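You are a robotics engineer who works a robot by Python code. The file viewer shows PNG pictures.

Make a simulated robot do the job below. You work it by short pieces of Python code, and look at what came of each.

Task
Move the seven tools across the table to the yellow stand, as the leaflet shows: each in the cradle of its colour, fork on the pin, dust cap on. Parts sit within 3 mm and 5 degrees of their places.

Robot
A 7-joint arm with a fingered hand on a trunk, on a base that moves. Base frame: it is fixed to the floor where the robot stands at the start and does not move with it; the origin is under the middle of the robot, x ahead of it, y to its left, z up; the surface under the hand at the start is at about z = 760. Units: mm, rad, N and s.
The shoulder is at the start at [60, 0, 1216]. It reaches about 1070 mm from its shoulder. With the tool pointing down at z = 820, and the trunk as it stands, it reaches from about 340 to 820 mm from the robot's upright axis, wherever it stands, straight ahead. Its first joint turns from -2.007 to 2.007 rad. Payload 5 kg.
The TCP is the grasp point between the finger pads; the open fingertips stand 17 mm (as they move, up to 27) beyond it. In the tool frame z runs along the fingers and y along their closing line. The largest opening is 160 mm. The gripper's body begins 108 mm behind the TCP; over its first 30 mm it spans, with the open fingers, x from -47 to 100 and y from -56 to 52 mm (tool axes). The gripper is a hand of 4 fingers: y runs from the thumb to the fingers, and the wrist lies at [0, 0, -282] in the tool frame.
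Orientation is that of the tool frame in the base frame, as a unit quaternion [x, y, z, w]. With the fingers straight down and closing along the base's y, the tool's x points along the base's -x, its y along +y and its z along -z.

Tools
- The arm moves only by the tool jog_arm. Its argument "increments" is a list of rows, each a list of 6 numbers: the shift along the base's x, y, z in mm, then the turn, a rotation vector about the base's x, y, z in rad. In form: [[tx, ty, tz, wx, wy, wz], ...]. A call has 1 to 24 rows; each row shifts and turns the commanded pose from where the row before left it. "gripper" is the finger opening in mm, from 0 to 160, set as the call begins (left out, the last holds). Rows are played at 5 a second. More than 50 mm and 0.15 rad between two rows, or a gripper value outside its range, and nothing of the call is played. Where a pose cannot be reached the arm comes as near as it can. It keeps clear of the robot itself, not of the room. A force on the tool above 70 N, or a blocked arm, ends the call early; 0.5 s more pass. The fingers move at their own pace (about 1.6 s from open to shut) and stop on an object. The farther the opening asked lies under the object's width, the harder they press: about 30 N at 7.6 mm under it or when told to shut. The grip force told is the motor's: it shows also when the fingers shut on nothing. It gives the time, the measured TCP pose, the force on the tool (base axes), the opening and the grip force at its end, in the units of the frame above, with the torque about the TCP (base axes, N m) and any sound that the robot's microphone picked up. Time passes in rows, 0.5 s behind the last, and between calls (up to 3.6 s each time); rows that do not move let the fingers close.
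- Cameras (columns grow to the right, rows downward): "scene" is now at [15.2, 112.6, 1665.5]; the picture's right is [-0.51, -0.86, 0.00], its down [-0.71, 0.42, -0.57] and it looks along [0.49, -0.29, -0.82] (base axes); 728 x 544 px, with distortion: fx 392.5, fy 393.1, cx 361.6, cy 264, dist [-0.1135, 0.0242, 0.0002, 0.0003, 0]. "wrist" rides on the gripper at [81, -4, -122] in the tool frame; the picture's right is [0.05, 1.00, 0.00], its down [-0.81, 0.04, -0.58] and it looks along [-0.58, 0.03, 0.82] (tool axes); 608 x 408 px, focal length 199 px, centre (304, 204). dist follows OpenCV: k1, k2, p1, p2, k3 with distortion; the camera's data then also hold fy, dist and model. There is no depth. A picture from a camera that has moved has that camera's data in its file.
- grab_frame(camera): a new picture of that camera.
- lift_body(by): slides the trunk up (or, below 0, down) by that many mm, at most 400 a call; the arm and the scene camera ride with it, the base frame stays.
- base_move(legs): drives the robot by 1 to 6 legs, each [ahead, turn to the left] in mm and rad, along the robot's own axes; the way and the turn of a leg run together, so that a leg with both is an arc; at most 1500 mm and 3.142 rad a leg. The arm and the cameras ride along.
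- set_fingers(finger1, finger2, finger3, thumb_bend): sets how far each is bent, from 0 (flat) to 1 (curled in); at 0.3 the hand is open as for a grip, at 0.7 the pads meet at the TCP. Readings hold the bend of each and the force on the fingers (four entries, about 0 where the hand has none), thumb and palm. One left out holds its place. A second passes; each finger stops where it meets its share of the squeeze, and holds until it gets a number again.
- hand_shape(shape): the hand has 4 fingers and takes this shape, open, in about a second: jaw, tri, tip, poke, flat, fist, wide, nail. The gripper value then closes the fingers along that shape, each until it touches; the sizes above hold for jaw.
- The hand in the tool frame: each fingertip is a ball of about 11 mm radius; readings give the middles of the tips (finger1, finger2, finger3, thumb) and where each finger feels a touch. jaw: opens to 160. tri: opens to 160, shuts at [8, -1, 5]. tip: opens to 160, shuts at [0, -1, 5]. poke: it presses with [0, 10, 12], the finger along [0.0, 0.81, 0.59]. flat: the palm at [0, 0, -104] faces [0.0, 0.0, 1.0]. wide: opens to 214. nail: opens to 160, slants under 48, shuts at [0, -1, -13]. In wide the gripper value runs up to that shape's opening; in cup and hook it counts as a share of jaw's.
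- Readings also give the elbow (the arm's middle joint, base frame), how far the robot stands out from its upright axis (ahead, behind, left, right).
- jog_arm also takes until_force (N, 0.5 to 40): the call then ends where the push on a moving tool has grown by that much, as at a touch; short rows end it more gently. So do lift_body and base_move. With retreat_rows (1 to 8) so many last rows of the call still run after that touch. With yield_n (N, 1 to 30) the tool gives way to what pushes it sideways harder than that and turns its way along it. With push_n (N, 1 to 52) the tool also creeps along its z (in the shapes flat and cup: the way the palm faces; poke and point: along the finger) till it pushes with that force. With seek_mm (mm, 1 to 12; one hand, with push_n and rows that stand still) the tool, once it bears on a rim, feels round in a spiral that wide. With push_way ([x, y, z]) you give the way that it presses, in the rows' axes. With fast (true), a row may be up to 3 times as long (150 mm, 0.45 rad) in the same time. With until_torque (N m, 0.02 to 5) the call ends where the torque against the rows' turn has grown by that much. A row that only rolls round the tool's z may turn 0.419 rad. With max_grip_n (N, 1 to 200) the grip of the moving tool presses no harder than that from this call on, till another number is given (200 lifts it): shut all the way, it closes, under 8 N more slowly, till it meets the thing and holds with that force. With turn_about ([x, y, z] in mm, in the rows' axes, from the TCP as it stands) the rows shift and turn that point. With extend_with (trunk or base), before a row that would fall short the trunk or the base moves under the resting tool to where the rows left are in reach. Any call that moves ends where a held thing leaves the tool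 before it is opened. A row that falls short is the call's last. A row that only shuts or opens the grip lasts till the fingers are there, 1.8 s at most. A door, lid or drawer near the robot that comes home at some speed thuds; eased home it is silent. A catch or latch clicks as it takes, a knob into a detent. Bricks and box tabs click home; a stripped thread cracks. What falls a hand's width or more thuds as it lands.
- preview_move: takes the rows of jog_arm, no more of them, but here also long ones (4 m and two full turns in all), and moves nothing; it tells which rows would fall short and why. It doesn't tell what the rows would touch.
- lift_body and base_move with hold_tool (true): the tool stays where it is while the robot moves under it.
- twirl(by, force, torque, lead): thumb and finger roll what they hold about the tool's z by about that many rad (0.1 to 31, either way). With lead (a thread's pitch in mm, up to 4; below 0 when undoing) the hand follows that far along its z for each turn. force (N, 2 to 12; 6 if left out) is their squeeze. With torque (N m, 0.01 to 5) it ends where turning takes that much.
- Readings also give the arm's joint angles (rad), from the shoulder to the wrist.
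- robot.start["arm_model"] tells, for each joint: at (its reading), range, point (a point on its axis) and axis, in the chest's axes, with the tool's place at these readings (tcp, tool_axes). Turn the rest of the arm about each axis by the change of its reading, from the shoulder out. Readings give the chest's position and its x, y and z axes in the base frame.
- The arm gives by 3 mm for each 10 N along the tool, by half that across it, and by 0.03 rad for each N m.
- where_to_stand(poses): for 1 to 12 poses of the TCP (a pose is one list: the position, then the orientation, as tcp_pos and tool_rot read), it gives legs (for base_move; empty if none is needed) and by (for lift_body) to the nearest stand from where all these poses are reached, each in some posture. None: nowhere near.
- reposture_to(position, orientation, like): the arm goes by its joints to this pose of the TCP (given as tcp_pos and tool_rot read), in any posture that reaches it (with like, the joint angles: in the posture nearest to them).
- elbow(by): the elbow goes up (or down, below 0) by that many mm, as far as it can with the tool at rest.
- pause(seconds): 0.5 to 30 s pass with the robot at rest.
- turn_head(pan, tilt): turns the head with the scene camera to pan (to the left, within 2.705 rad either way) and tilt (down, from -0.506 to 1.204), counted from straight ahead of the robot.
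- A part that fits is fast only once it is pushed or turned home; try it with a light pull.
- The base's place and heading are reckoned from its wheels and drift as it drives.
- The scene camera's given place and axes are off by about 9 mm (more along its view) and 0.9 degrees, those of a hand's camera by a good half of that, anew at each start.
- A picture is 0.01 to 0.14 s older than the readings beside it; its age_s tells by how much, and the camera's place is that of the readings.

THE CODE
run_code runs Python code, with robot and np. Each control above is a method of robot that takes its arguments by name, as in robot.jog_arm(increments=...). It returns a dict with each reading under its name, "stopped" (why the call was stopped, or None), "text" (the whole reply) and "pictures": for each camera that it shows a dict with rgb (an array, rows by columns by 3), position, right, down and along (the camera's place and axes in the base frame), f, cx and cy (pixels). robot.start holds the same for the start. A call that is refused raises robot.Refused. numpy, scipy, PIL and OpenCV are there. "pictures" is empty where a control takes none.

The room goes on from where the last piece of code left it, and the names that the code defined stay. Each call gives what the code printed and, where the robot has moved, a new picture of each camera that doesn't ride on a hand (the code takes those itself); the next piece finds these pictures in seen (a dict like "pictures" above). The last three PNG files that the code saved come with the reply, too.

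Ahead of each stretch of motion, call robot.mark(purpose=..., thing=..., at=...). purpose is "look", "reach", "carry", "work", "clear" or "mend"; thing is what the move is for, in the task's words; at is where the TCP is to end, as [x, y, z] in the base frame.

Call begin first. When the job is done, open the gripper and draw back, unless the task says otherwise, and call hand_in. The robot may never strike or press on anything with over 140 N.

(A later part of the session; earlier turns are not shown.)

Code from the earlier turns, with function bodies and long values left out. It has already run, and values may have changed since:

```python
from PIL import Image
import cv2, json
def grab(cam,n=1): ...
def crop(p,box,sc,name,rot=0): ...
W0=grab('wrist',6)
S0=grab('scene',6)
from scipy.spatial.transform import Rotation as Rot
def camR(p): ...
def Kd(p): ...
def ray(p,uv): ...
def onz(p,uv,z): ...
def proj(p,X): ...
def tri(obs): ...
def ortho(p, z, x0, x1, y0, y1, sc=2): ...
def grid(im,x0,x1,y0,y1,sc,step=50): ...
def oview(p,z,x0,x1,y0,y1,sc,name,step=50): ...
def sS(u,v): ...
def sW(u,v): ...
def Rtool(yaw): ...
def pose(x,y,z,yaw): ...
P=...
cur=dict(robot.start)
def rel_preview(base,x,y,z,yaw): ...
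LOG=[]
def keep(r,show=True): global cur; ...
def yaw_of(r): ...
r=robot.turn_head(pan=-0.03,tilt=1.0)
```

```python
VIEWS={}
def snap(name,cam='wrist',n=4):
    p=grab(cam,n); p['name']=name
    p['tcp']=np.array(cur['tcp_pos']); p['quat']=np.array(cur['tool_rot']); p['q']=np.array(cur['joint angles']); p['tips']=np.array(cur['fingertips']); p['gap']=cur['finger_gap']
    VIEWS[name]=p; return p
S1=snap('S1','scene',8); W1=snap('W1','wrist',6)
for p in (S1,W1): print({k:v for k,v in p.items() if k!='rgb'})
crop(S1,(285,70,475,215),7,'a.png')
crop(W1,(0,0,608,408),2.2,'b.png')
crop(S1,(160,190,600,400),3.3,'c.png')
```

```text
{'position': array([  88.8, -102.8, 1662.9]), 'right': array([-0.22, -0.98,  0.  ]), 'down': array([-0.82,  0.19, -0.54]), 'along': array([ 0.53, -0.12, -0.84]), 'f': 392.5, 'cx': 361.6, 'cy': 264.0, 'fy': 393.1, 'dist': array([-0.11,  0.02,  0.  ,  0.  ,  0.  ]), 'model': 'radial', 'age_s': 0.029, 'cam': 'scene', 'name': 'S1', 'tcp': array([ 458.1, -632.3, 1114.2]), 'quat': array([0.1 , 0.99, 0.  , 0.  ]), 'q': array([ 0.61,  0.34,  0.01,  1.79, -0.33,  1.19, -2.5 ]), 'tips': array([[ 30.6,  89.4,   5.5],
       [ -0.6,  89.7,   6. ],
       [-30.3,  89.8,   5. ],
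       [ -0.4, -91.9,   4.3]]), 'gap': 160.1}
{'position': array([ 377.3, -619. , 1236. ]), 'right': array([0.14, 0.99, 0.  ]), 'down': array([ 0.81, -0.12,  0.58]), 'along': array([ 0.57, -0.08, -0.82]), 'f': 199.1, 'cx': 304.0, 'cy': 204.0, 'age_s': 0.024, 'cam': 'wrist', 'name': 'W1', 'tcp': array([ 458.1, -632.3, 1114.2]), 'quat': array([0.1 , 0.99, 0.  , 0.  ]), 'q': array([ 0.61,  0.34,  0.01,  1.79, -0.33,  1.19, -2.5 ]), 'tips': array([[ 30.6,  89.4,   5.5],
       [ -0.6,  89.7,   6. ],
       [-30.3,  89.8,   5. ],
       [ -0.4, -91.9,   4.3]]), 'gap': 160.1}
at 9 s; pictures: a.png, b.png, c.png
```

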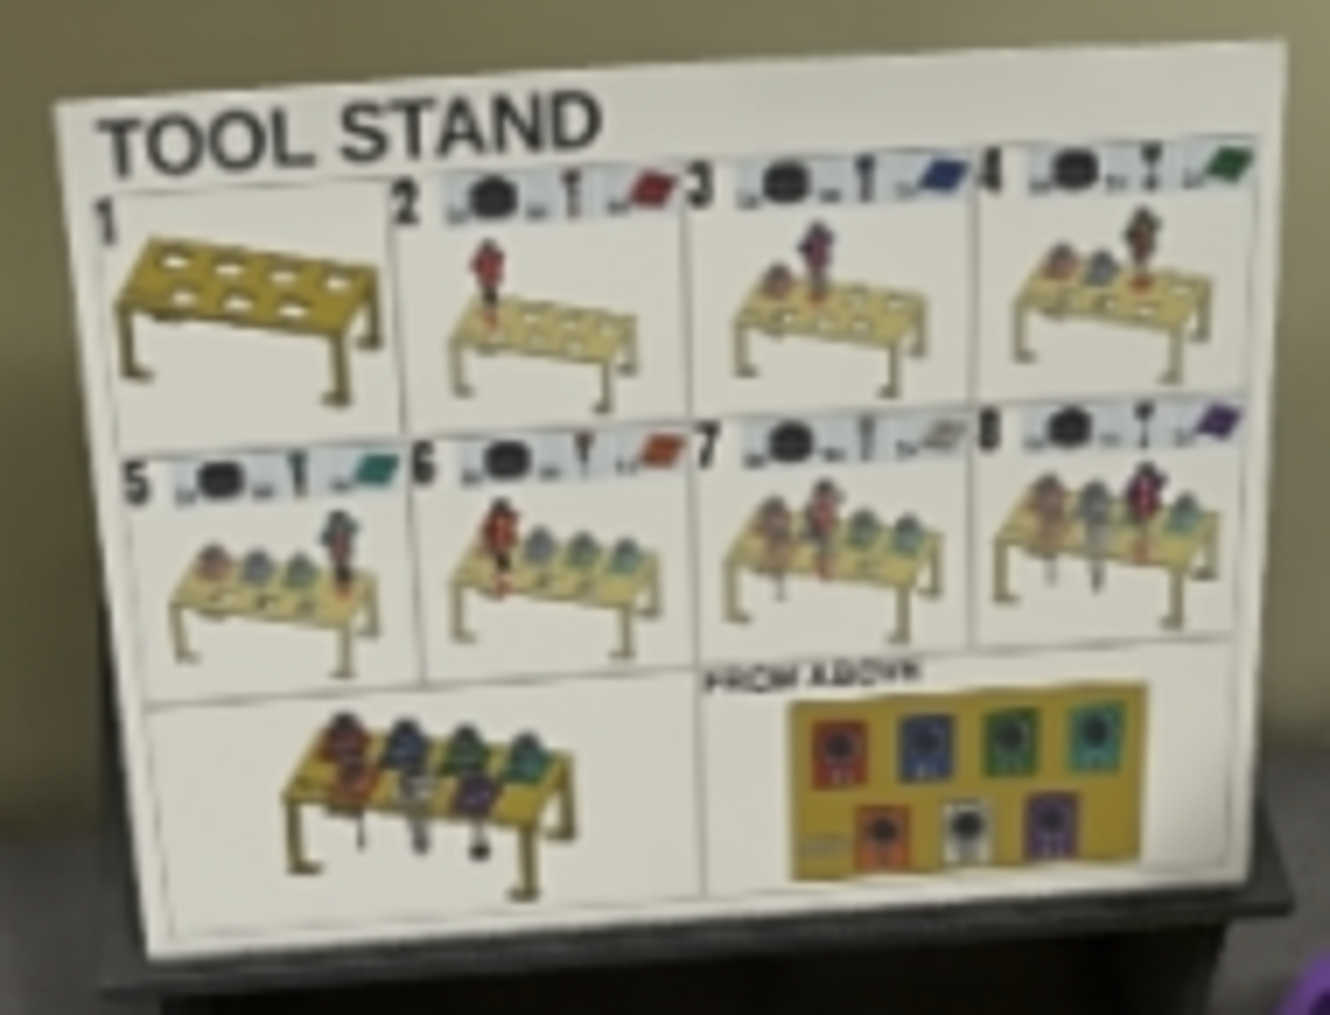

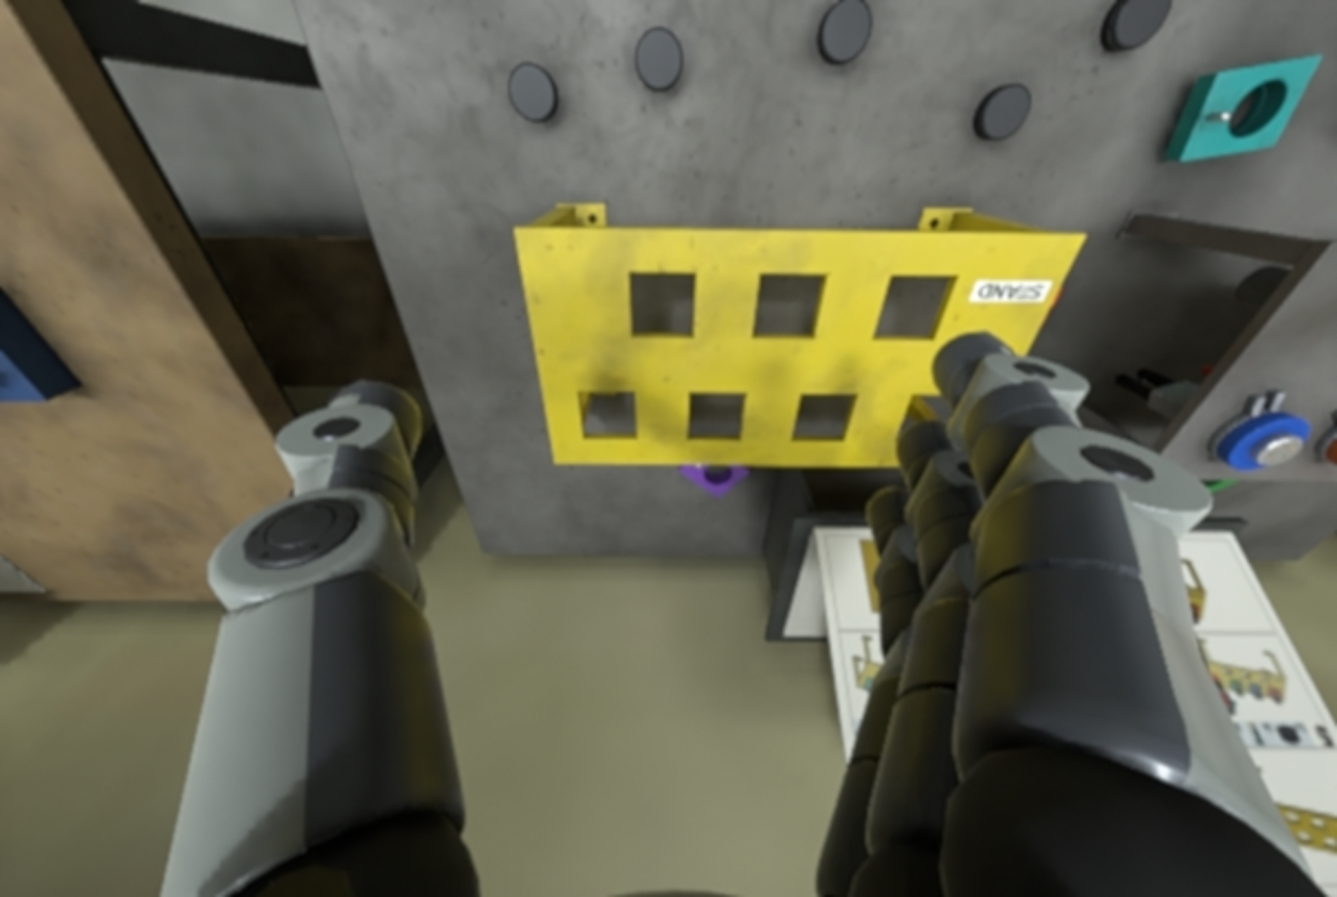

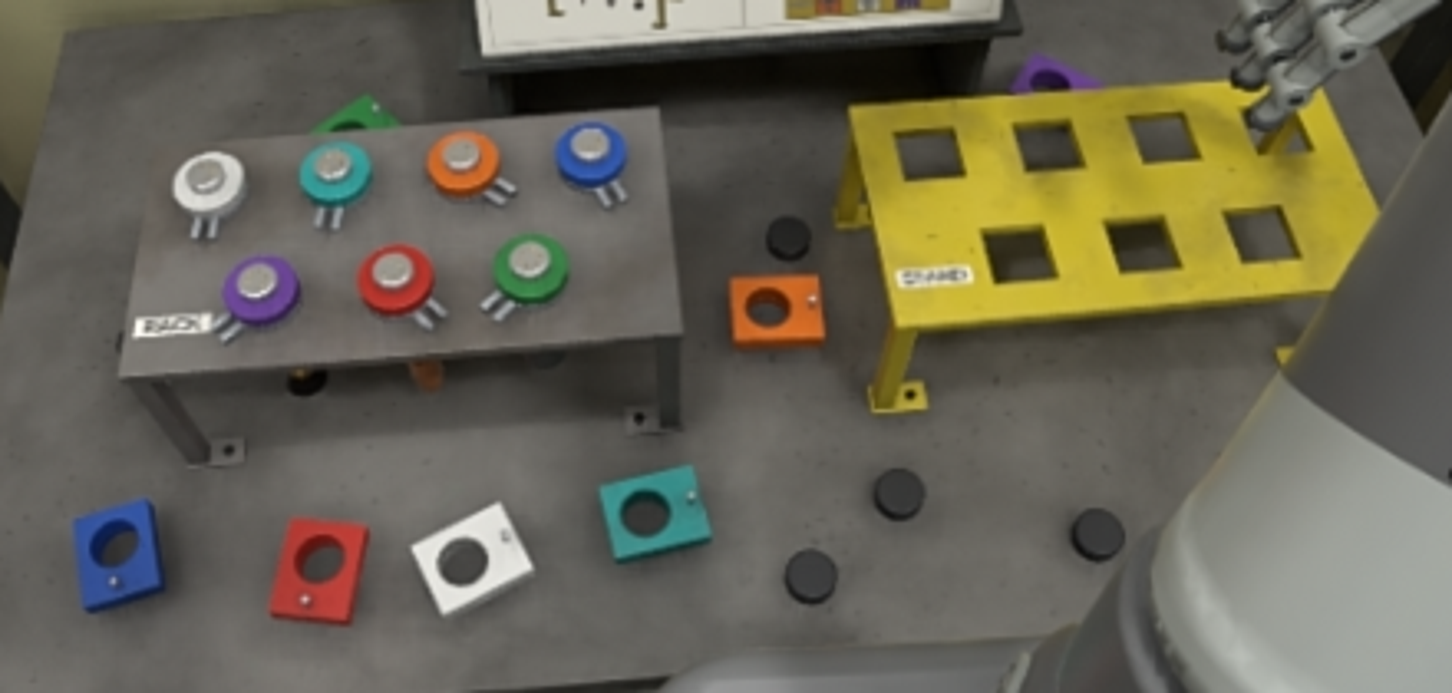

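```python
for nm,p,c in (('S0',S0,'scene'),('W0',W0,'wrist')):
    p['name']=nm; VIEWS[nm]=p; p['pre']=True
    p['tcp']=np.array(robot.start['tcp_pos']); p['quat']=np.array(robot.start['tool_rot']); p['tips']=np.array(robot.start['fingertips'])
g=[robot.grab_frame(camera='wrist') for i in range(2)]
print(g[0]['text']); print(g[0]['taken']); 
for x in g: print(x['pictures']['wrist']['position'],x['pictures']['wrist']['along']*1000)
# ---------- parameter store
PV={}; PP={}   # values, priors (mean, sigma)
def par(n,v,s=None):
    PV[n]=np.atleast_1d(np.array(v,float)).copy()
    PP[n]=(PV[n].copy(),np.ones_like(PV[n])*(1e3 if s is None else np.array(s,float)))
par('cal_scene',np.zeros(6),[6,6,9,10,10,10]); par('cal_wrist',np.zeros(6),[3.5,3.5,5,6,6,6])  # mm, mrad in camera axes
par('f_scene',[0],[3]); par('f_wrist',[0],[3])  # per mille
par('pre',[0,0,0],[20,20,40])
def rv(w): return cv2.Rodrigues(np.asarray(w,float))[0]
def Rz(a): c,s_=np.cos(a),np.sin(a); return np.array([[c,-s_,0],[s_,c,0],[0,0,1.]])
def campose(p,V=None):
    V=V or PV
    if 'R0' not in p: p['R0']=camR(p)
    R=p['R0']; o=np.array(p['position'],float)
    n=V.get('n_'+p['name'])
    if n is not None:
        dR=rv(n[3:]/1000); c=p['tcp'] if p['cam']=='wrist' else o
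        o=c+dR@(o-c)+n[:3]; R=dR@R
    c=V['cal_'+p['cam']]
    o=o+R@c[:3]; R=R@rv(c[3:]/1000)
    if p.get('pre'):
        q=V['pre']; M=Rz(q[2]/1000); o=M@o+[q[0],q[1],0]; R=M@R
    return o,R
def cproj(p,X,V=None,pose=None):
    V=V or PV
    o,R=pose or campose(p,V); c=(np.asarray(X,float)-o)@R
    K,d=Kd(p); xn=c[...,0]/c[...,2]; yn=c[...,1]/c[...,2]; r2=xn**2+yn**2
    k=(1+d[0]*r2+d[1]*r2**2); fs=1+V['f_'+p['cam']][0]/1000
    return np.stack([fs*K[0,0]*(xn*k+2*d[2]*xn*yn+d[3]*(r2+2*xn*xn))+K[0,2],fs*K[1,1]*(yn*k+d[2]*(r2+2*yn*yn)+2*d[3]*xn*yn)+K[1,2]],-1)
def cal(p):
    o,R=campose(p); q=dict(p); fs=1+PV['f_'+p['cam']][0]/1000
    q.update(position=o,right=R[:,0],down=R[:,1],along=R[:,2],f=p['f']*fs,fy=p.get('fy',p['f'])*fs); return q
def addview(p,s=(0.8,0.8,0.6,1.5,1.5,1.5)):
    if 'n_'+p['name'] not in PV: par('n_'+p['name'],np.zeros(6),s)
for p in VIEWS.values(): addview(p)
def solve(blocks,free,loss='soft_l1',show=False,it=30):
    # blocks: list of (function V->residuals, set of parameter names it uses)
    free=list(free); sl={};k=0
    for n in free: sl[n]=slice(k,k+len(PV[n])); k+=len(PV[n])
    x=np.concatenate([PV[n] for n in free]); m=np.concatenate([PP[n][0] for n in free]); sg=np.concatenate([PP[n][1] for n in free])
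    def setx(x):
        V=dict(PV)
        for n in free: V[n]=x[sl[n]]
        return V
    for i in range(it):
        V=setx(x); H=np.diag(1/sg**2); gr=(x-m)/sg**2
        for f,uses in blocks:
            r0=f(V); 
            if len(r0)==0: continue
            idx=[];J=[]
            for n in uses:
                if n not in sl: continue
                for j in range(len(PV[n])):
                    if PP[n][1][j]<1e-5: continue
                    V2=dict(V); v=V[n].copy(); v[j]+=1e-3; V2[n]=v
                    J.append((f(V2)-r0)/1e-3); idx.append(sl[n].start+j)
            if not idx: continue
            J=np.array(J).T; w=1/(1+(r0/2)**2) if loss else np.ones_like(r0)
            H[np.ix_(idx,idx)]+=J.T@(J*w[:,None]); gr[idx]+=J.T@(w*r0)
        dx=-np.linalg.solve(H,gr); x=x+dx
        if np.abs(dx).max()<0.01: break
    for n in free: PV[n]=x[sl[n]].copy()
    C=np.sqrt(np.diag(np.linalg.inv(H)))
    SD.update({n:C[sl[n]] for n in free})
    if show:
        for n in free: print(n,PV[n],'+-',SD[n])
SD={}
def vuses(p): return {'cal_'+p['cam'],'f_'+p['cam'],'n_'+p['name']}|({'pre'} if p.get('pre') else set())
# stand: x,y,z,angle(deg); local axes: a = toward the back, b = to the left
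par('stand',[545,-545,915,-9]); par('standd',[90,50,-50,46,46,185,-95,95])  # pitch, a back, a front, hole a, hole b, half length, front edge, back edge
PP['standd'][1][2]=1e3
def frame(v): return np.array(v[:3]),Rz(np.radians(v[3]))
def loc(v,P): o,R=frame(v); return np.asarray(P,float)@R.T+o
def holes_ab(V):
    d=V['standd']; return [(d[1],d[0]*k) for k in (1.5,.5,-.5,-1.5)]+[(-d[1],d[0]*k) for k in (1,0,-1)]
def stand_pts(V):
    d=V['standd']; P={}
    for i,(a,b) in enumerate(holes_ab(V)):
        for nm,sa,sb in (('BL',1,1),('BR',1,-1),('FR',-1,-1),('FL',-1,1)): P[f'h{i}{nm}']=(a+sa*d[3]/2,b+sb*d[4]/2,0)
    P.update(BL=(d[7],d[5],0),BR=(d[7],-d[5],0),FL=(d[6],d[5],0),FR=(d[6],-d[5],0))
    return {k:loc(V['stand'],v) for k,v in P.items()}
def c1(u,v): return np.array([160+(u+.5)/3.3-.5,190+(v+.5)/3.3-.5])
def w1(u,v): return np.array([(u+.5)/2.2-.5,(v+.5)/2.2-.5])
def hc(i,pts): return {f'h{i}{n}':q for n,q in zip(('BL','BR','FR','FL'),pts)}
OB={'S1':(c1,{'BL':(850,105),'FL':(896,327),**hc(0,[(893,131),(955,127),(966,176),(904,181)]),**hc(1,[(1012,123),(1072,119),(1085,168),(1024,172)]),**hc(2,[(1127,115),(1186,112),(1201,159),(1142,163)]),**hc(4,[(983,229),(1046,225),(1058,279),(993,284)]),**hc(5,[(1103,221),(1165,216),(1182,269),(1118,273)]),**hc(6,[(1223,209),(1284,205),(1303,259),(1240,263)]),
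 'sfFL':(910,395),'rFL':(119,376),'rFR':(682,333),'rBR':(659,107),'rfL':(228,450),'rfR':(639,418),'blueS':(590,144),'greenS':(530,259),'capA':(789,234),'capB':(899,491),'capC':(811,574),'capD':(1099,531),'orH':(768,306),'teH':(646,513),'whH':(464,561),'reH':(320,558),'blH':(115,543),'whS':(205,176),'teS':(332,162),'orS':(461,154),'puS':(256,280),'reS':(393,269)}),
'W1':(w1,{'FL':(1086,234),'FR':(515,227),'BR':(555,463),**hc(4,[(935,339),(873,338),(891,275),(958,276)]),**hc(5,[(814,337),(752,336),(760,274),(828,274)]),**hc(6,[(694,336),(633,335),(629,272),(695,273)]),**hc(1,[(844,440),(792,439),(800,394),(856,394)]),**hc(2,[(741,439),(688,438),(689,393),(745,393)]),**hc(3,[(636,438),(583,437),(578,391),(635,392)]),
 'sfFL':(934,223),'sfFR':(592,218),'rFR':(1331,241),'blueS':(1279,450),'capB':(1005,110),'capD':(846,29),'capE':(659,58),'capF':(532,91),'teH':(1259,108)}),
'W0':(sW,{'FL':(539,231),'BL':(519,430),**hc(4,[(438,304),(381,293),(373,235),(437,247)]),**hc(5,[(320,281),(259,270),(241,207),(308,219)]),**hc(6,[(195,257),(131,244),(99,177),(169,191)]),**hc(0,[(490,403),(442,395),(440,354),(491,363)]),
 'sfFL':(523,209),'sfFR':(185,133),'rFR':(725,278),'rBR':(657,463),'rFL':(1137,366),'rfR':(720,250),'rfL':(973,309),'blueS':(731,451),'greenS':(826,375),'capA':(572,353),'capB':(557,118),'capC':(653,60),'orH':(606,304),'teH':(757,164),'whH':(900,168),'reH':(989,203),'blH':(1101,258)}),
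'S0':(sS,{'rFR':(672,648),'rBR':(588,491),'rFL':(213,800),'rfR':(634,748),'rfL':(296,867),'blueS':(551,524),'greenS':(538,619),'capA':(701,582),'capE':(1124,673),'capF':(1192,627),'orH':(708,636),'teH':(670,813),'whH':(536,890),'reH':(414,925),'blH':(229,965),'FR':(1184,486),'whS':(234,625),'teS':(342,588),'orS':(447,555),'puS':(314,691),'reS':(427,653)})}
sp=stand_pts(PV); names=set()
for vn,(fn,d) in OB.items():
    for k in d:
        if k not in sp: names.add(k)
for k in names:
    X,_=tri([(VIEWS[vn],fn(*d[k])) for vn,(fn,d) in OB.items() if k in d]); par('p_'+k,X)
for k in ('sfFL','sfFR','rfL','rfR'): PP['p_'+k][0][2]=763; PP['p_'+k][1][2]=2
PB=[]
for vn,(fn,d) in OB.items():
    p=VIEWS[vn]; uv=np.array([fn(*q) for q in d.values()]); ks=list(d)
    def f(V,p=p,uv=uv,ks=ks):
        sp=stand_pts(V); X=np.array([sp[k] if k in sp else V['p_'+k] for k in ks]); return ((cproj(p,X,V)-uv)/0.5).ravel()
    PB.append((f,vuses(p)|{'stand','standd'}|{'p_'+k for k in ks if k in names}))
free=['cal_scene','cal_wrist','pre','stand','standd']+['n_'+v for v in OB]+['p_'+k for k in sorted(names)]
solve(PB,free,loss=None); solve(PB,free,show=True)
for (f,u),vn in zip(PB,OB): print(vn,np.sqrt(np.mean(f(PV)**2))*.5,np.abs(f(PV)).max()*.5)
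```

```text
taken

[ 377.3 -619.  1236. ] [ 571.5  -83.1 -816.4]
[ 377.3 -619.  1236. ] [ 571.5  -83.1 -816.4]
cal_scene [ -4.3    0.21 -25.43   5.51  -0.61  12.99] +- [4.1  3.81 5.56 3.9  3.97 4.04]
cal_wrist [-2.3  -5.09 10.99 -0.26  3.16 -6.94] +- [2.94 3.02 2.67 3.72 3.08 3.8 ]
pre [-8.45  1.71 -1.81] +- [1.76 2.06 1.88]
stand [ 539.11 -555.11  896.93   -8.49] +- [3.56 3.21 1.59 0.27]
standd [ 93.69  47.77 -50.    46.53  47.31 193.91 -99.04  99.84] +- [   0.54    0.33 1000.      0.38    0.37    1.16    0.72    1.07]
n_S1 [ 0.   -0.24 -0.18 -0.25  0.51 -0.58] +- [0.78 0.78 0.57 1.33 1.29 1.35]
n_W1 [ 0.01  0.24  0.16  0.21 -0.37  0.25] +- [0.78 0.78 0.54 1.37 1.41 1.37]
n_W0 [-0.01 -0.36 -0.37 -0.31  0.17  0.25] +- [0.78 0.78 0.53 1.36 1.41 1.38]
n_S0 [-0.    0.36  0.27  0.16 -0.75  0.36] +- [0.78 0.78 0.58 1.32 1.3  1.35]
p_blH [485.71 231.26 786.1 ] +- [4.52 4.89 2.18]
p_blueS [ 644.55 -169.35  940.09] +- [3.85 3.72 1.83]
p_capA [ 641.14 -331.21  767.63] +- [5.03 3.7  5.44]
p_capB [ 397.63 -346.14  769.7 ] +- [3.41 3.01 2.07]
p_capC [ 352.4  -262.7   770.67] +- [3.42 3.07 3.38]
p_capD [ 330.17 -480.82  771.89] +- [3.4  2.96 2.47]
p_capE [ 327.01 -622.73  770.08] +- [3.57 3.19 2.94]
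p_capF [ 332.61 -727.27  768.62] +- [3.75 3.58 3.51]
p_greenS [ 556.98 -110.14  941.28] +- [3.72 3.68 2.19]
p_orH [ 567.54 -291.11  785.12] +- [4.19 3.43 4.21]
p_orS [656.51 -77.1  942.12] +- [6.34 4.03 6.33]
p_puS [581.7   74.64 945.2 ] +- [5.48 4.37 5.69]
p_rBR [ 686.96 -230.28  913.74] +- [4.55 3.71 3.22]
p_rFL [548.3  179.98 914.47] +- [4.31 4.71 1.95]
p_rFR [ 492.3  -200.86  911.69] +- [3.43 3.33 1.64]
p_reH [441.76  82.7  783.28] +- [4.05 4.19 2.14]
p_reS [569.61 -17.71 943.66] +- [5.38 3.99 5.81]
p_rfL [554.72 149.18 763.8 ] +- [4.47 4.61 1.64]
p_rfR [ 505.95 -169.45  764.35] +- [3.76 3.47 1.7 ]
p_sfFL [ 476.82 -383.34  762.76] +- [3.55 3.11 1.56]
p_sfFR [ 429.31 -702.05  762.47] +- [3.77 3.53 1.66]
p_teH [ 422.28 -156.15  783.43] +- [3.56 3.36 1.78]
p_teS [669.83  14.47 943.63] +- [6.39 4.31 6.18]
p_whH [417.35 -19.82 782.79] +- [3.8  3.77 2.2 ]
p_whS [681.57 106.63 942.12] +- [6.44 4.72 6.07]
S1 0.2949495945352431 1.0704774207323453
W1 0.24895780517976507 0.7003932669978781
W0 0.35957225123581615 1.3419771849626727
S0 0.2287206068450029 0.8860117469299098
at 9 s; pictures: none, as the robot has not moved
```

```python
def toolT(p):
    return np.array(p['tcp'],float),Rot.from_quat(p['quat']).as_matrix()
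for nm in ('W0','W1'):
    p=VIEWS[nm]; t,R=toolT(p); print(nm,(np.array(p['position'])-t)@R, (R.T@camR(p)).T.round(4).tolist())
def overlay(p,box,sc,curves,name,rot=0,pts=None):
    im=np.array(Image.fromarray(p['rgb']).crop(box).resize((int((box[2]-box[0])*sc),int((box[3]-box[1])*sc)),Image.BICUBIC))
    for c,col in curves:
        q=((np.asarray(c)-box[:2]+.5)*sc-.5)
        cv2.polylines(im,[np.round(q*16).astype(np.int32)],False,col,1,cv2.LINE_AA,4)
    if pts is not None:
        for q in pts:
            q=((np.asarray(q)-box[:2]+.5)*sc-.5); cv2.circle(im,tuple(np.round(q*16).astype(int).tolist()),20,(255,0,255),-1,cv2.LINE_AA,4)
    im=Image.fromarray(im)
    if rot: im=im.rotate(rot,expand=True)
    if name: im.save(name)
    return im
def ball(o,c,r,n=40):
    d=c-o; L=np.linalg.norm(d); d=d/L; a=np.cross(d,[0.3,0.2,1]); a/=np.linalg.norm(a); b=np.cross(d,a); t=np.linspace(0,2*np.pi,n)
    return c-d*r*r/L+r*np.sqrt(1-r*r/L/L)*(np.outer(np.cos(t),a)+np.outer(np.sin(t),b))
p=W1; t,R=toolT(p); cur_=[]
for tip in (W0['tips']+W1['tips'])/2:
    c=t+R@tip
    cur_.append((proj(p,ball(np.array(p['position']),c,11)),(255,0,0)))
    cur_.append((cproj(p,ball(campose(p)[0],c,11)),(0,255,255)))
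a=overlay(p,(110,150,220,260),6,cur_,None); b=overlay(p,(385,135,505,265),6,cur_,None)
im=Image.new('RGB',(a.width+b.width,b.height)); im.paste(a,(0,0)); im.paste(b,(a.width,0)); im.save('a.png')
```

```text
W0 [  81.21   -3.44 -122.3 ] [[0.049, 0.9988, -0.0003], [-0.8149, 0.0398, -0.5782], [-0.5775, 0.0286, 0.8159]]
W1 [  81.87   -2.31 -121.79] [[0.0497, 0.9988, 0.0019], [-0.8153, 0.0417, -0.5776], [-0.577, 0.0272, 0.8163]]
at 9 s; pictures: a.png
```

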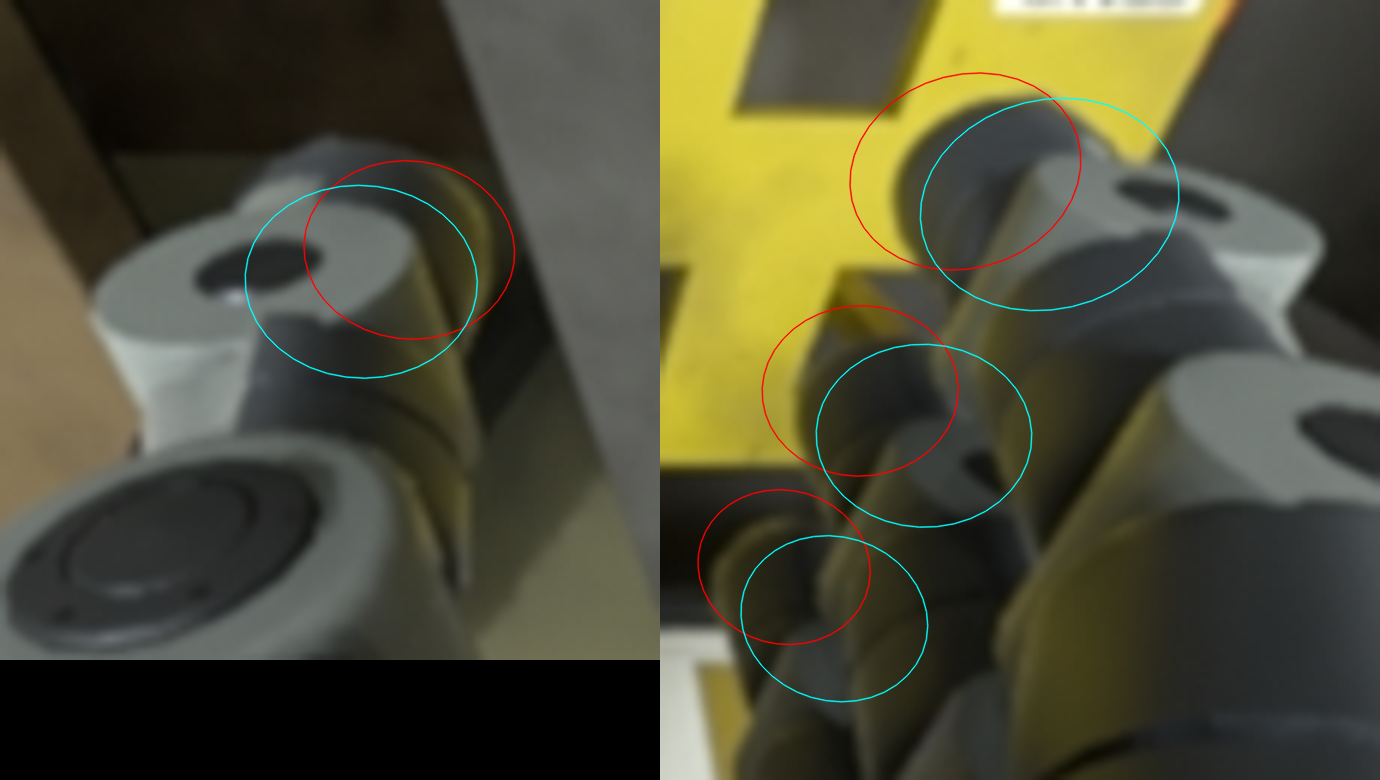

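```python
CMD={'p':np.array([457.3,-631.2,1114.2]),'R':Rot.from_quat(cur['tool_rot'])}
def yawR(R):
    M=R.as_matrix(); return np.arctan2(-M[1,0],-M[0,0])
CMD['yaw']=yawR(CMD['R'])
def path(pts,rad=60):
    pts=[np.array(p,float) for p in pts]; out=[pts[0]]
    for i in range(1,len(pts)-1):
        a,b,c=pts[i-1:i+2]; la=np.linalg.norm(b-a); lc=np.linalg.norm(c-b)
        r=rad[i-1] if np.ndim(rad) else rad
        ra=min(r,la*(0.5 if i>1 else 0.9)); rc=min(r,lc*(0.5 if i<len(pts)-2 else 0.9))
        p0=b+(a-b)/la*ra; p2=b+(c-b)/lc*rc
        for t in np.linspace(0,1,15): out.append((1-t)**2*p0+2*t*(1-t)*b+t*t*p2)
    out.append(pts[-1]); out=np.array(out); s=np.r_[0,np.cumsum(np.linalg.norm(np.diff(out,axis=0),axis=1))]
    return out,s
def plan(wps,yaw=None,vmax=45,rad=60,turn=(0,1),tilt=None,ramp=(2,3),wmax=0.14):
    # smooth rows from the commanded pose through wps; the turn is spread over that share of the way
    P,s=path([CMD['p']]+list(wps),rad); L=s[-1]
    y0=CMD['yaw']; y1=y0 if yaw is None else yaw
    t0=(CMD['R']*Rtool(y0).inv()).as_rotvec(); t1=np.zeros(3) if tilt is None else np.array(tilt,float)
    if tilt is None and yaw is None: t1=t0
    for n in range(1,200):
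        i=np.arange(n); v=np.minimum(1,np.minimum((i+1)/(ramp[0]+1),(n-i)/(ramp[1]+1))); u=np.cumsum(v)/v.sum()
        pos=np.stack([np.interp(u*L,s,P[:,k]) for k in range(3)],1) if L>1e-6 else np.tile(P[-1],(n,1))
        w=np.clip((u-turn[0])/(turn[1]-turn[0]),0,1)
        Rs=[Rot.from_rotvec(t0+(t1-t0)*k)*Rtool(y0+(y1-y0)*k) for k in w]
        dp=np.diff(np.vstack([CMD['p'],pos]),axis=0); dw=np.array([(b*a.inv()).as_rotvec() for a,b in zip([CMD['R']]+Rs[:-1],Rs)])
        if np.linalg.norm(dp,axis=1).max()<=vmax and np.linalg.norm(dw,axis=1).max()<=wmax: break
    return np.c_[dp,dw],y1
def jog(rows,yaw=None,show=True,**kw):
    rows=np.array(rows,float)
    r=robot.jog_arm(increments=rows.tolist(),**kw); keep(r,show)
    if r['stopped'] or 'short' in r['text']:
        print(r['text'])
    for q in rows: CMD['p']=CMD['p']+q[:3]; CMD['R']=Rot.from_rotvec(q[3:])*CMD['R']
    y=yawR(CMD['R']); ref=CMD['yaw']+rows[:,5].sum(); CMD['yaw']=ref+(y-ref+np.pi)%(2*np.pi)-np.pi
    if show: print('   cmd',CMD['p'],'%.1f'%np.degrees(CMD['yaw']),'meas-cmd',np.array(r['tcp_pos'])-CMD['p'],(Rot.from_quat(r['tool_rot'])*CMD['R'].inv()).as_rotvec()*1000,'q',r['joint angles'])
    return r
def prev(rows):
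    rows=np.array(rows); 
    if len(rows)>24:
        k=int(np.ceil(len(rows)/24)); rows=np.array([rows[i:i+k].sum(0) for i in range(0,len(rows),k)])
    t=robot.preview_move(increments=rows.tolist())['text']; return t.split('\n')[0]
def go(wps,yaw=None,kw={},**pk):
    rows,y1=plan(wps,yaw,**pk)
    t=prev(rows)
    if 'every row' not in t and 'extend_with' not in kw: raise RuntimeError(t)
    n=len(rows); parts=int(np.ceil(n/24)); 
    for part in np.array_split(rows,parts):
        r=jog(part,**kw)
        if r['stopped']: raise RuntimeError('stopped '+str(r['stopped']))
    return r
robot.mark(purpose='reach',thing='red cradle',at=[442,83,778])
r=go([(470,-170,1070)],yaw=np.radians(-13))
W2=snap('W2'); addview(W2); S2=snap('S2','scene'); addview(S2)
crop(W2,(0,0,608,408),2.2,'b.png')
```

```text
t 12.4 tcp [470.9, -169.7, 1068.7] yaw -13.0 F [0.2, -0.6, 0.3] T [0.0, -0.02, -0.03] gap 160.1 grip 0.0 stop None
   cmd [ 470. -170. 1070.] -13.0 meas-cmd [ 0.9  0.3 -1.3] [-5.96  0.68  0.5 ] q [-0.031, 0.112, 0.422, 2.241, -0.318, 0.935, -1.288]
at 12 s; pictures: scene, b.png
```

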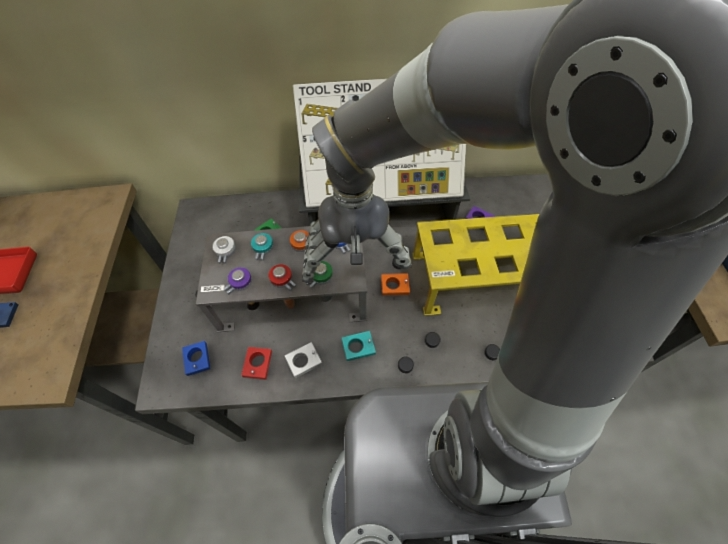

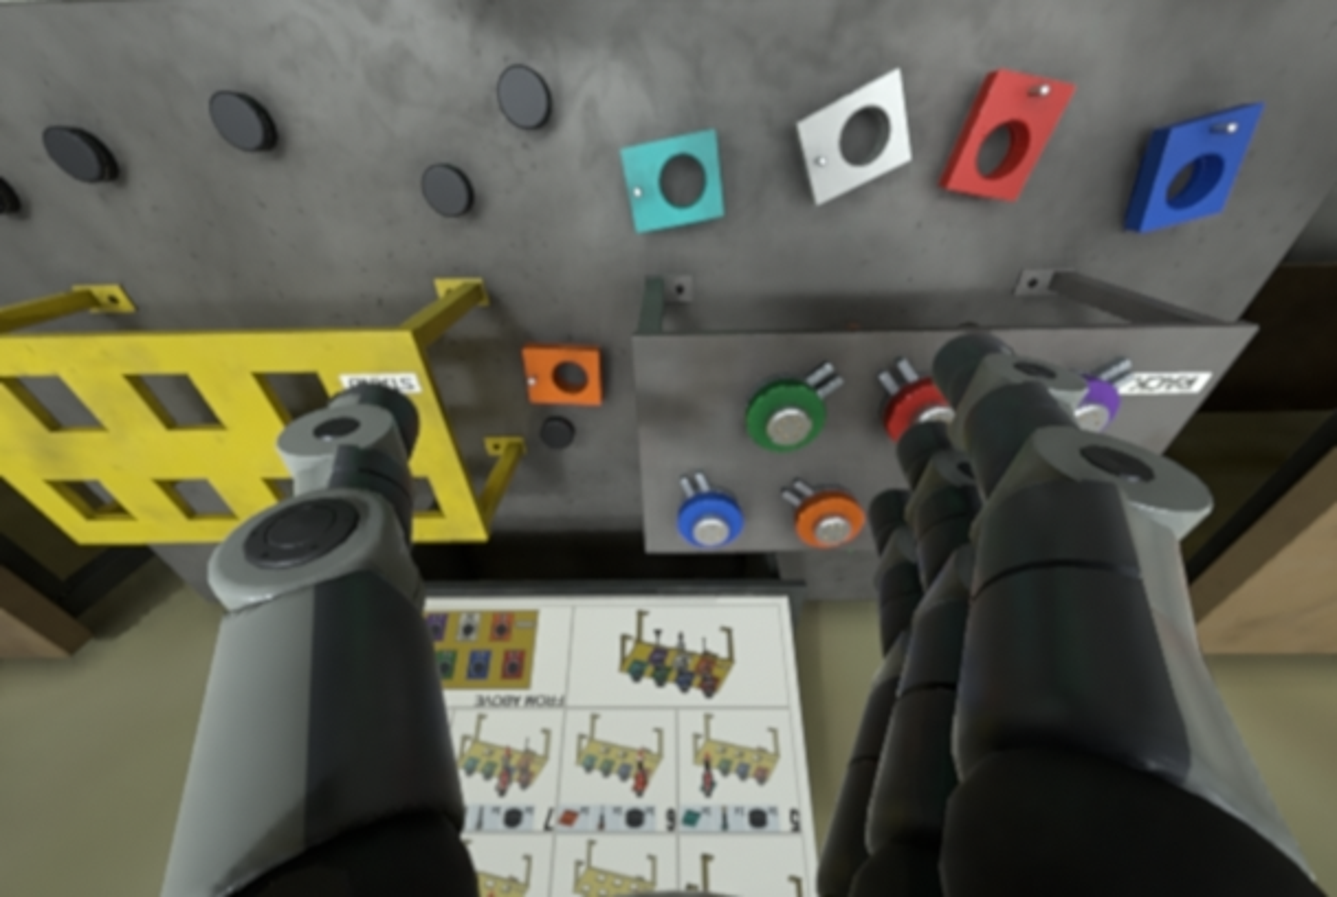

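```python
OB['W2']=(w1,{'FL':(412,331),'BL':(488,540),'BR':(79,543),**hc(5,[(222,427),(165,429),(124,374),(187,373)]),**hc(6,[(103,430),(48,431),(-4,377),(58,375)]),**hc(2,[(237,518),(190,518),(155,480),(206,479)]),**hc(3,[(137,519),(90,520),(45,481),(98,480)]),
 'sfFL':(452,293),'sfFR':(114,299),'rFL':(1259,325),'rFR':(633,335),'rBR':(646,552),'rfR':(680,289),'rfL':(1033,283),'blueS':(711,531),'greenS':(789,426),'orS':(833,530),'capA':(557,432),'capB':(445,189),'capC':(522,96),'capD':(237,120),'capE':(73,153),'orH':(570,376),'teH':(682,181),'whH':(865,135),'reH':(1003,149),'blH':(1196,181)})
for k in ('sfFL','sfFR','rfL','rfR'): PP['p_'+k][1][2]=6
def pblocks(sig=0.5,keys=None):
    B=[]
    for vn,(fn,d) in OB.items():
        p=VIEWS[vn]; ks=[k for k in d if keys is None or k in keys]; uv=np.array([fn(*d[k]) for k in ks])
        def f(V,p=p,uv=uv,ks=ks):
            sp=stand_pts(V); X=np.array([sp[k] if k in sp else V['p_'+k] for k in ks]); return ((cproj(p,X,V)-uv)/sig).ravel()
        B.append((f,vuses(p)|{'stand','standd'}|{'p_'+k for k in ks if k in names}))
    return B
PB=pblocks()
free=['cal_scene','cal_wrist','pre','stand','standd']+['n_'+v for v in OB]+['p_'+k for k in sorted(names)]
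solve(PB,free,show=True)
for (f,u),vn in zip(PB,OB): print(vn,np.sqrt(np.mean(f(PV)**2))*.5,np.abs(f(PV)).max()*.5)
oview(cal(W2),PV['p_reH'][2],380,540,-220,280,2.8,'a.png')
crop(W2,(270,20,590,120),4.5,'b.png')
crop(W2,(290,150,580,260),5,'c.png',180)
```

```text
cal_scene [ -5.84   1.03 -27.13   6.65  -0.28  11.13] +- [3.74 3.59 3.88 3.43 3.18 2.5 ]
cal_wrist [-1.81 -3.1   9.77  1.51  5.38 -8.84] +- [2.63 2.56 2.91 2.57 1.91 2.22]
pre [-9.14  2.31 -2.24] +- [1.16 1.31 1.63]
stand [ 539.48 -553.96  898.37   -8.31] +- [3.09 2.8  2.52 0.15]
standd [ 93.81  47.89 -50.    46.34  47.   194.58 -99.08 100.18] +- [   0.28    0.18 1000.      0.25    0.26    0.57    0.46    0.67]
n_S1 [-0.11 -0.12 -0.11 -0.11  0.59 -0.44] +- [0.77 0.77 0.57 1.3  1.26 1.31]
n_W1 [-0.08  0.25  0.2  -0.21 -0.38  0.33] +- [0.75 0.77 0.53 1.3  1.35 1.15]
n_W0 [-0.09 -0.24 -0.46 -0.6  -0.49  0.27] +- [0.77 0.77 0.42 1.19 1.34 1.35]
n_S0 [ 0.07  0.24  0.2  -0.04 -0.79  0.24] +- [0.77 0.77 0.58 1.28 1.27 1.31]
n_W2 [ 0.21 -0.13  0.1   0.91  0.74  0.06] +- [0.75 0.77 0.46 1.13 1.29 1.11]
p_blH [484.65 232.35 787.85] +- [3.22 3.24 2.99]
p_blueS [ 643.78 -167.71  941.83] +- [3.01 2.79 2.62]
p_capA [ 639.82 -329.29  769.95] +- [4.03 3.1  5.05]
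p_capB [ 397.06 -345.04  771.54] +- [3.09 2.76 2.76]
p_capC [ 351.57 -261.7   774.09] +- [3.09 2.77 3.49]
p_capD [ 329.66 -479.67  772.26] +- [3.18 2.83 2.75]
p_capE [ 326.87 -622.22  771.67] +- [3.28 2.98 2.8 ]
p_capF [ 332.95 -726.94  770.22] +- [3.41 3.23 3.98]
p_greenS [ 556.12 -108.14  942.62] +- [3.04 2.77 2.88]
p_orH [ 567.2  -289.35  786.38] +- [3.46 2.9  4.33]
p_orS [656.31 -75.4  942.78] +- [3.74 2.84 3.5 ]
p_puS [580.52  76.33 946.7 ] +- [4.78 2.96 5.93]
p_rBR [ 685.63 -228.5   917.1 ] +- [3.66 2.84 3.45]
p_rFL [545.85 181.63 916.69] +- [3.11 3.1  2.75]
p_rFR [ 491.5  -199.07  913.12] +- [2.95 2.72 2.56]
p_reH [440.49  83.82 785.37] +- [3.11 2.95 2.98]
p_reS [568.59 -16.   945.23] +- [4.77 2.88 6.07]
p_rfL [553.6  150.16 765.67] +- [3.25 3.13 3.03]
p_rfR [ 505.21 -168.37  767.69] +- [3.16 2.78 3.25]
p_sfFL [ 476.83 -381.63  762.99] +- [3.12 2.79 2.75]
p_sfFR [ 429.9  -701.82  762.84] +- [3.33 3.16 2.83]
p_teH [ 421.46 -154.85  785.51] +- [3.04 2.75 2.71]
p_teS [668.55  16.29 945.42] +- [5.69 2.95 6.41]
p_whH [415.69 -18.42 785.3 ] +- [3.07 2.83 3.02]
p_whS [680.11 108.39 943.85] +- [5.67 3.09 6.28]
S1 0.3180297609089058 1.0719661536080594
W1 0.27411077791781463 0.8510586418831281
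W0 0.37451382032613295 1.1469353904327875
S0 0.26363583303809307 1.1084689584209855
W2 0.5358788803132394 2.2130746374515056
at 12 s; pictures: a.png, b.png, c.png
```

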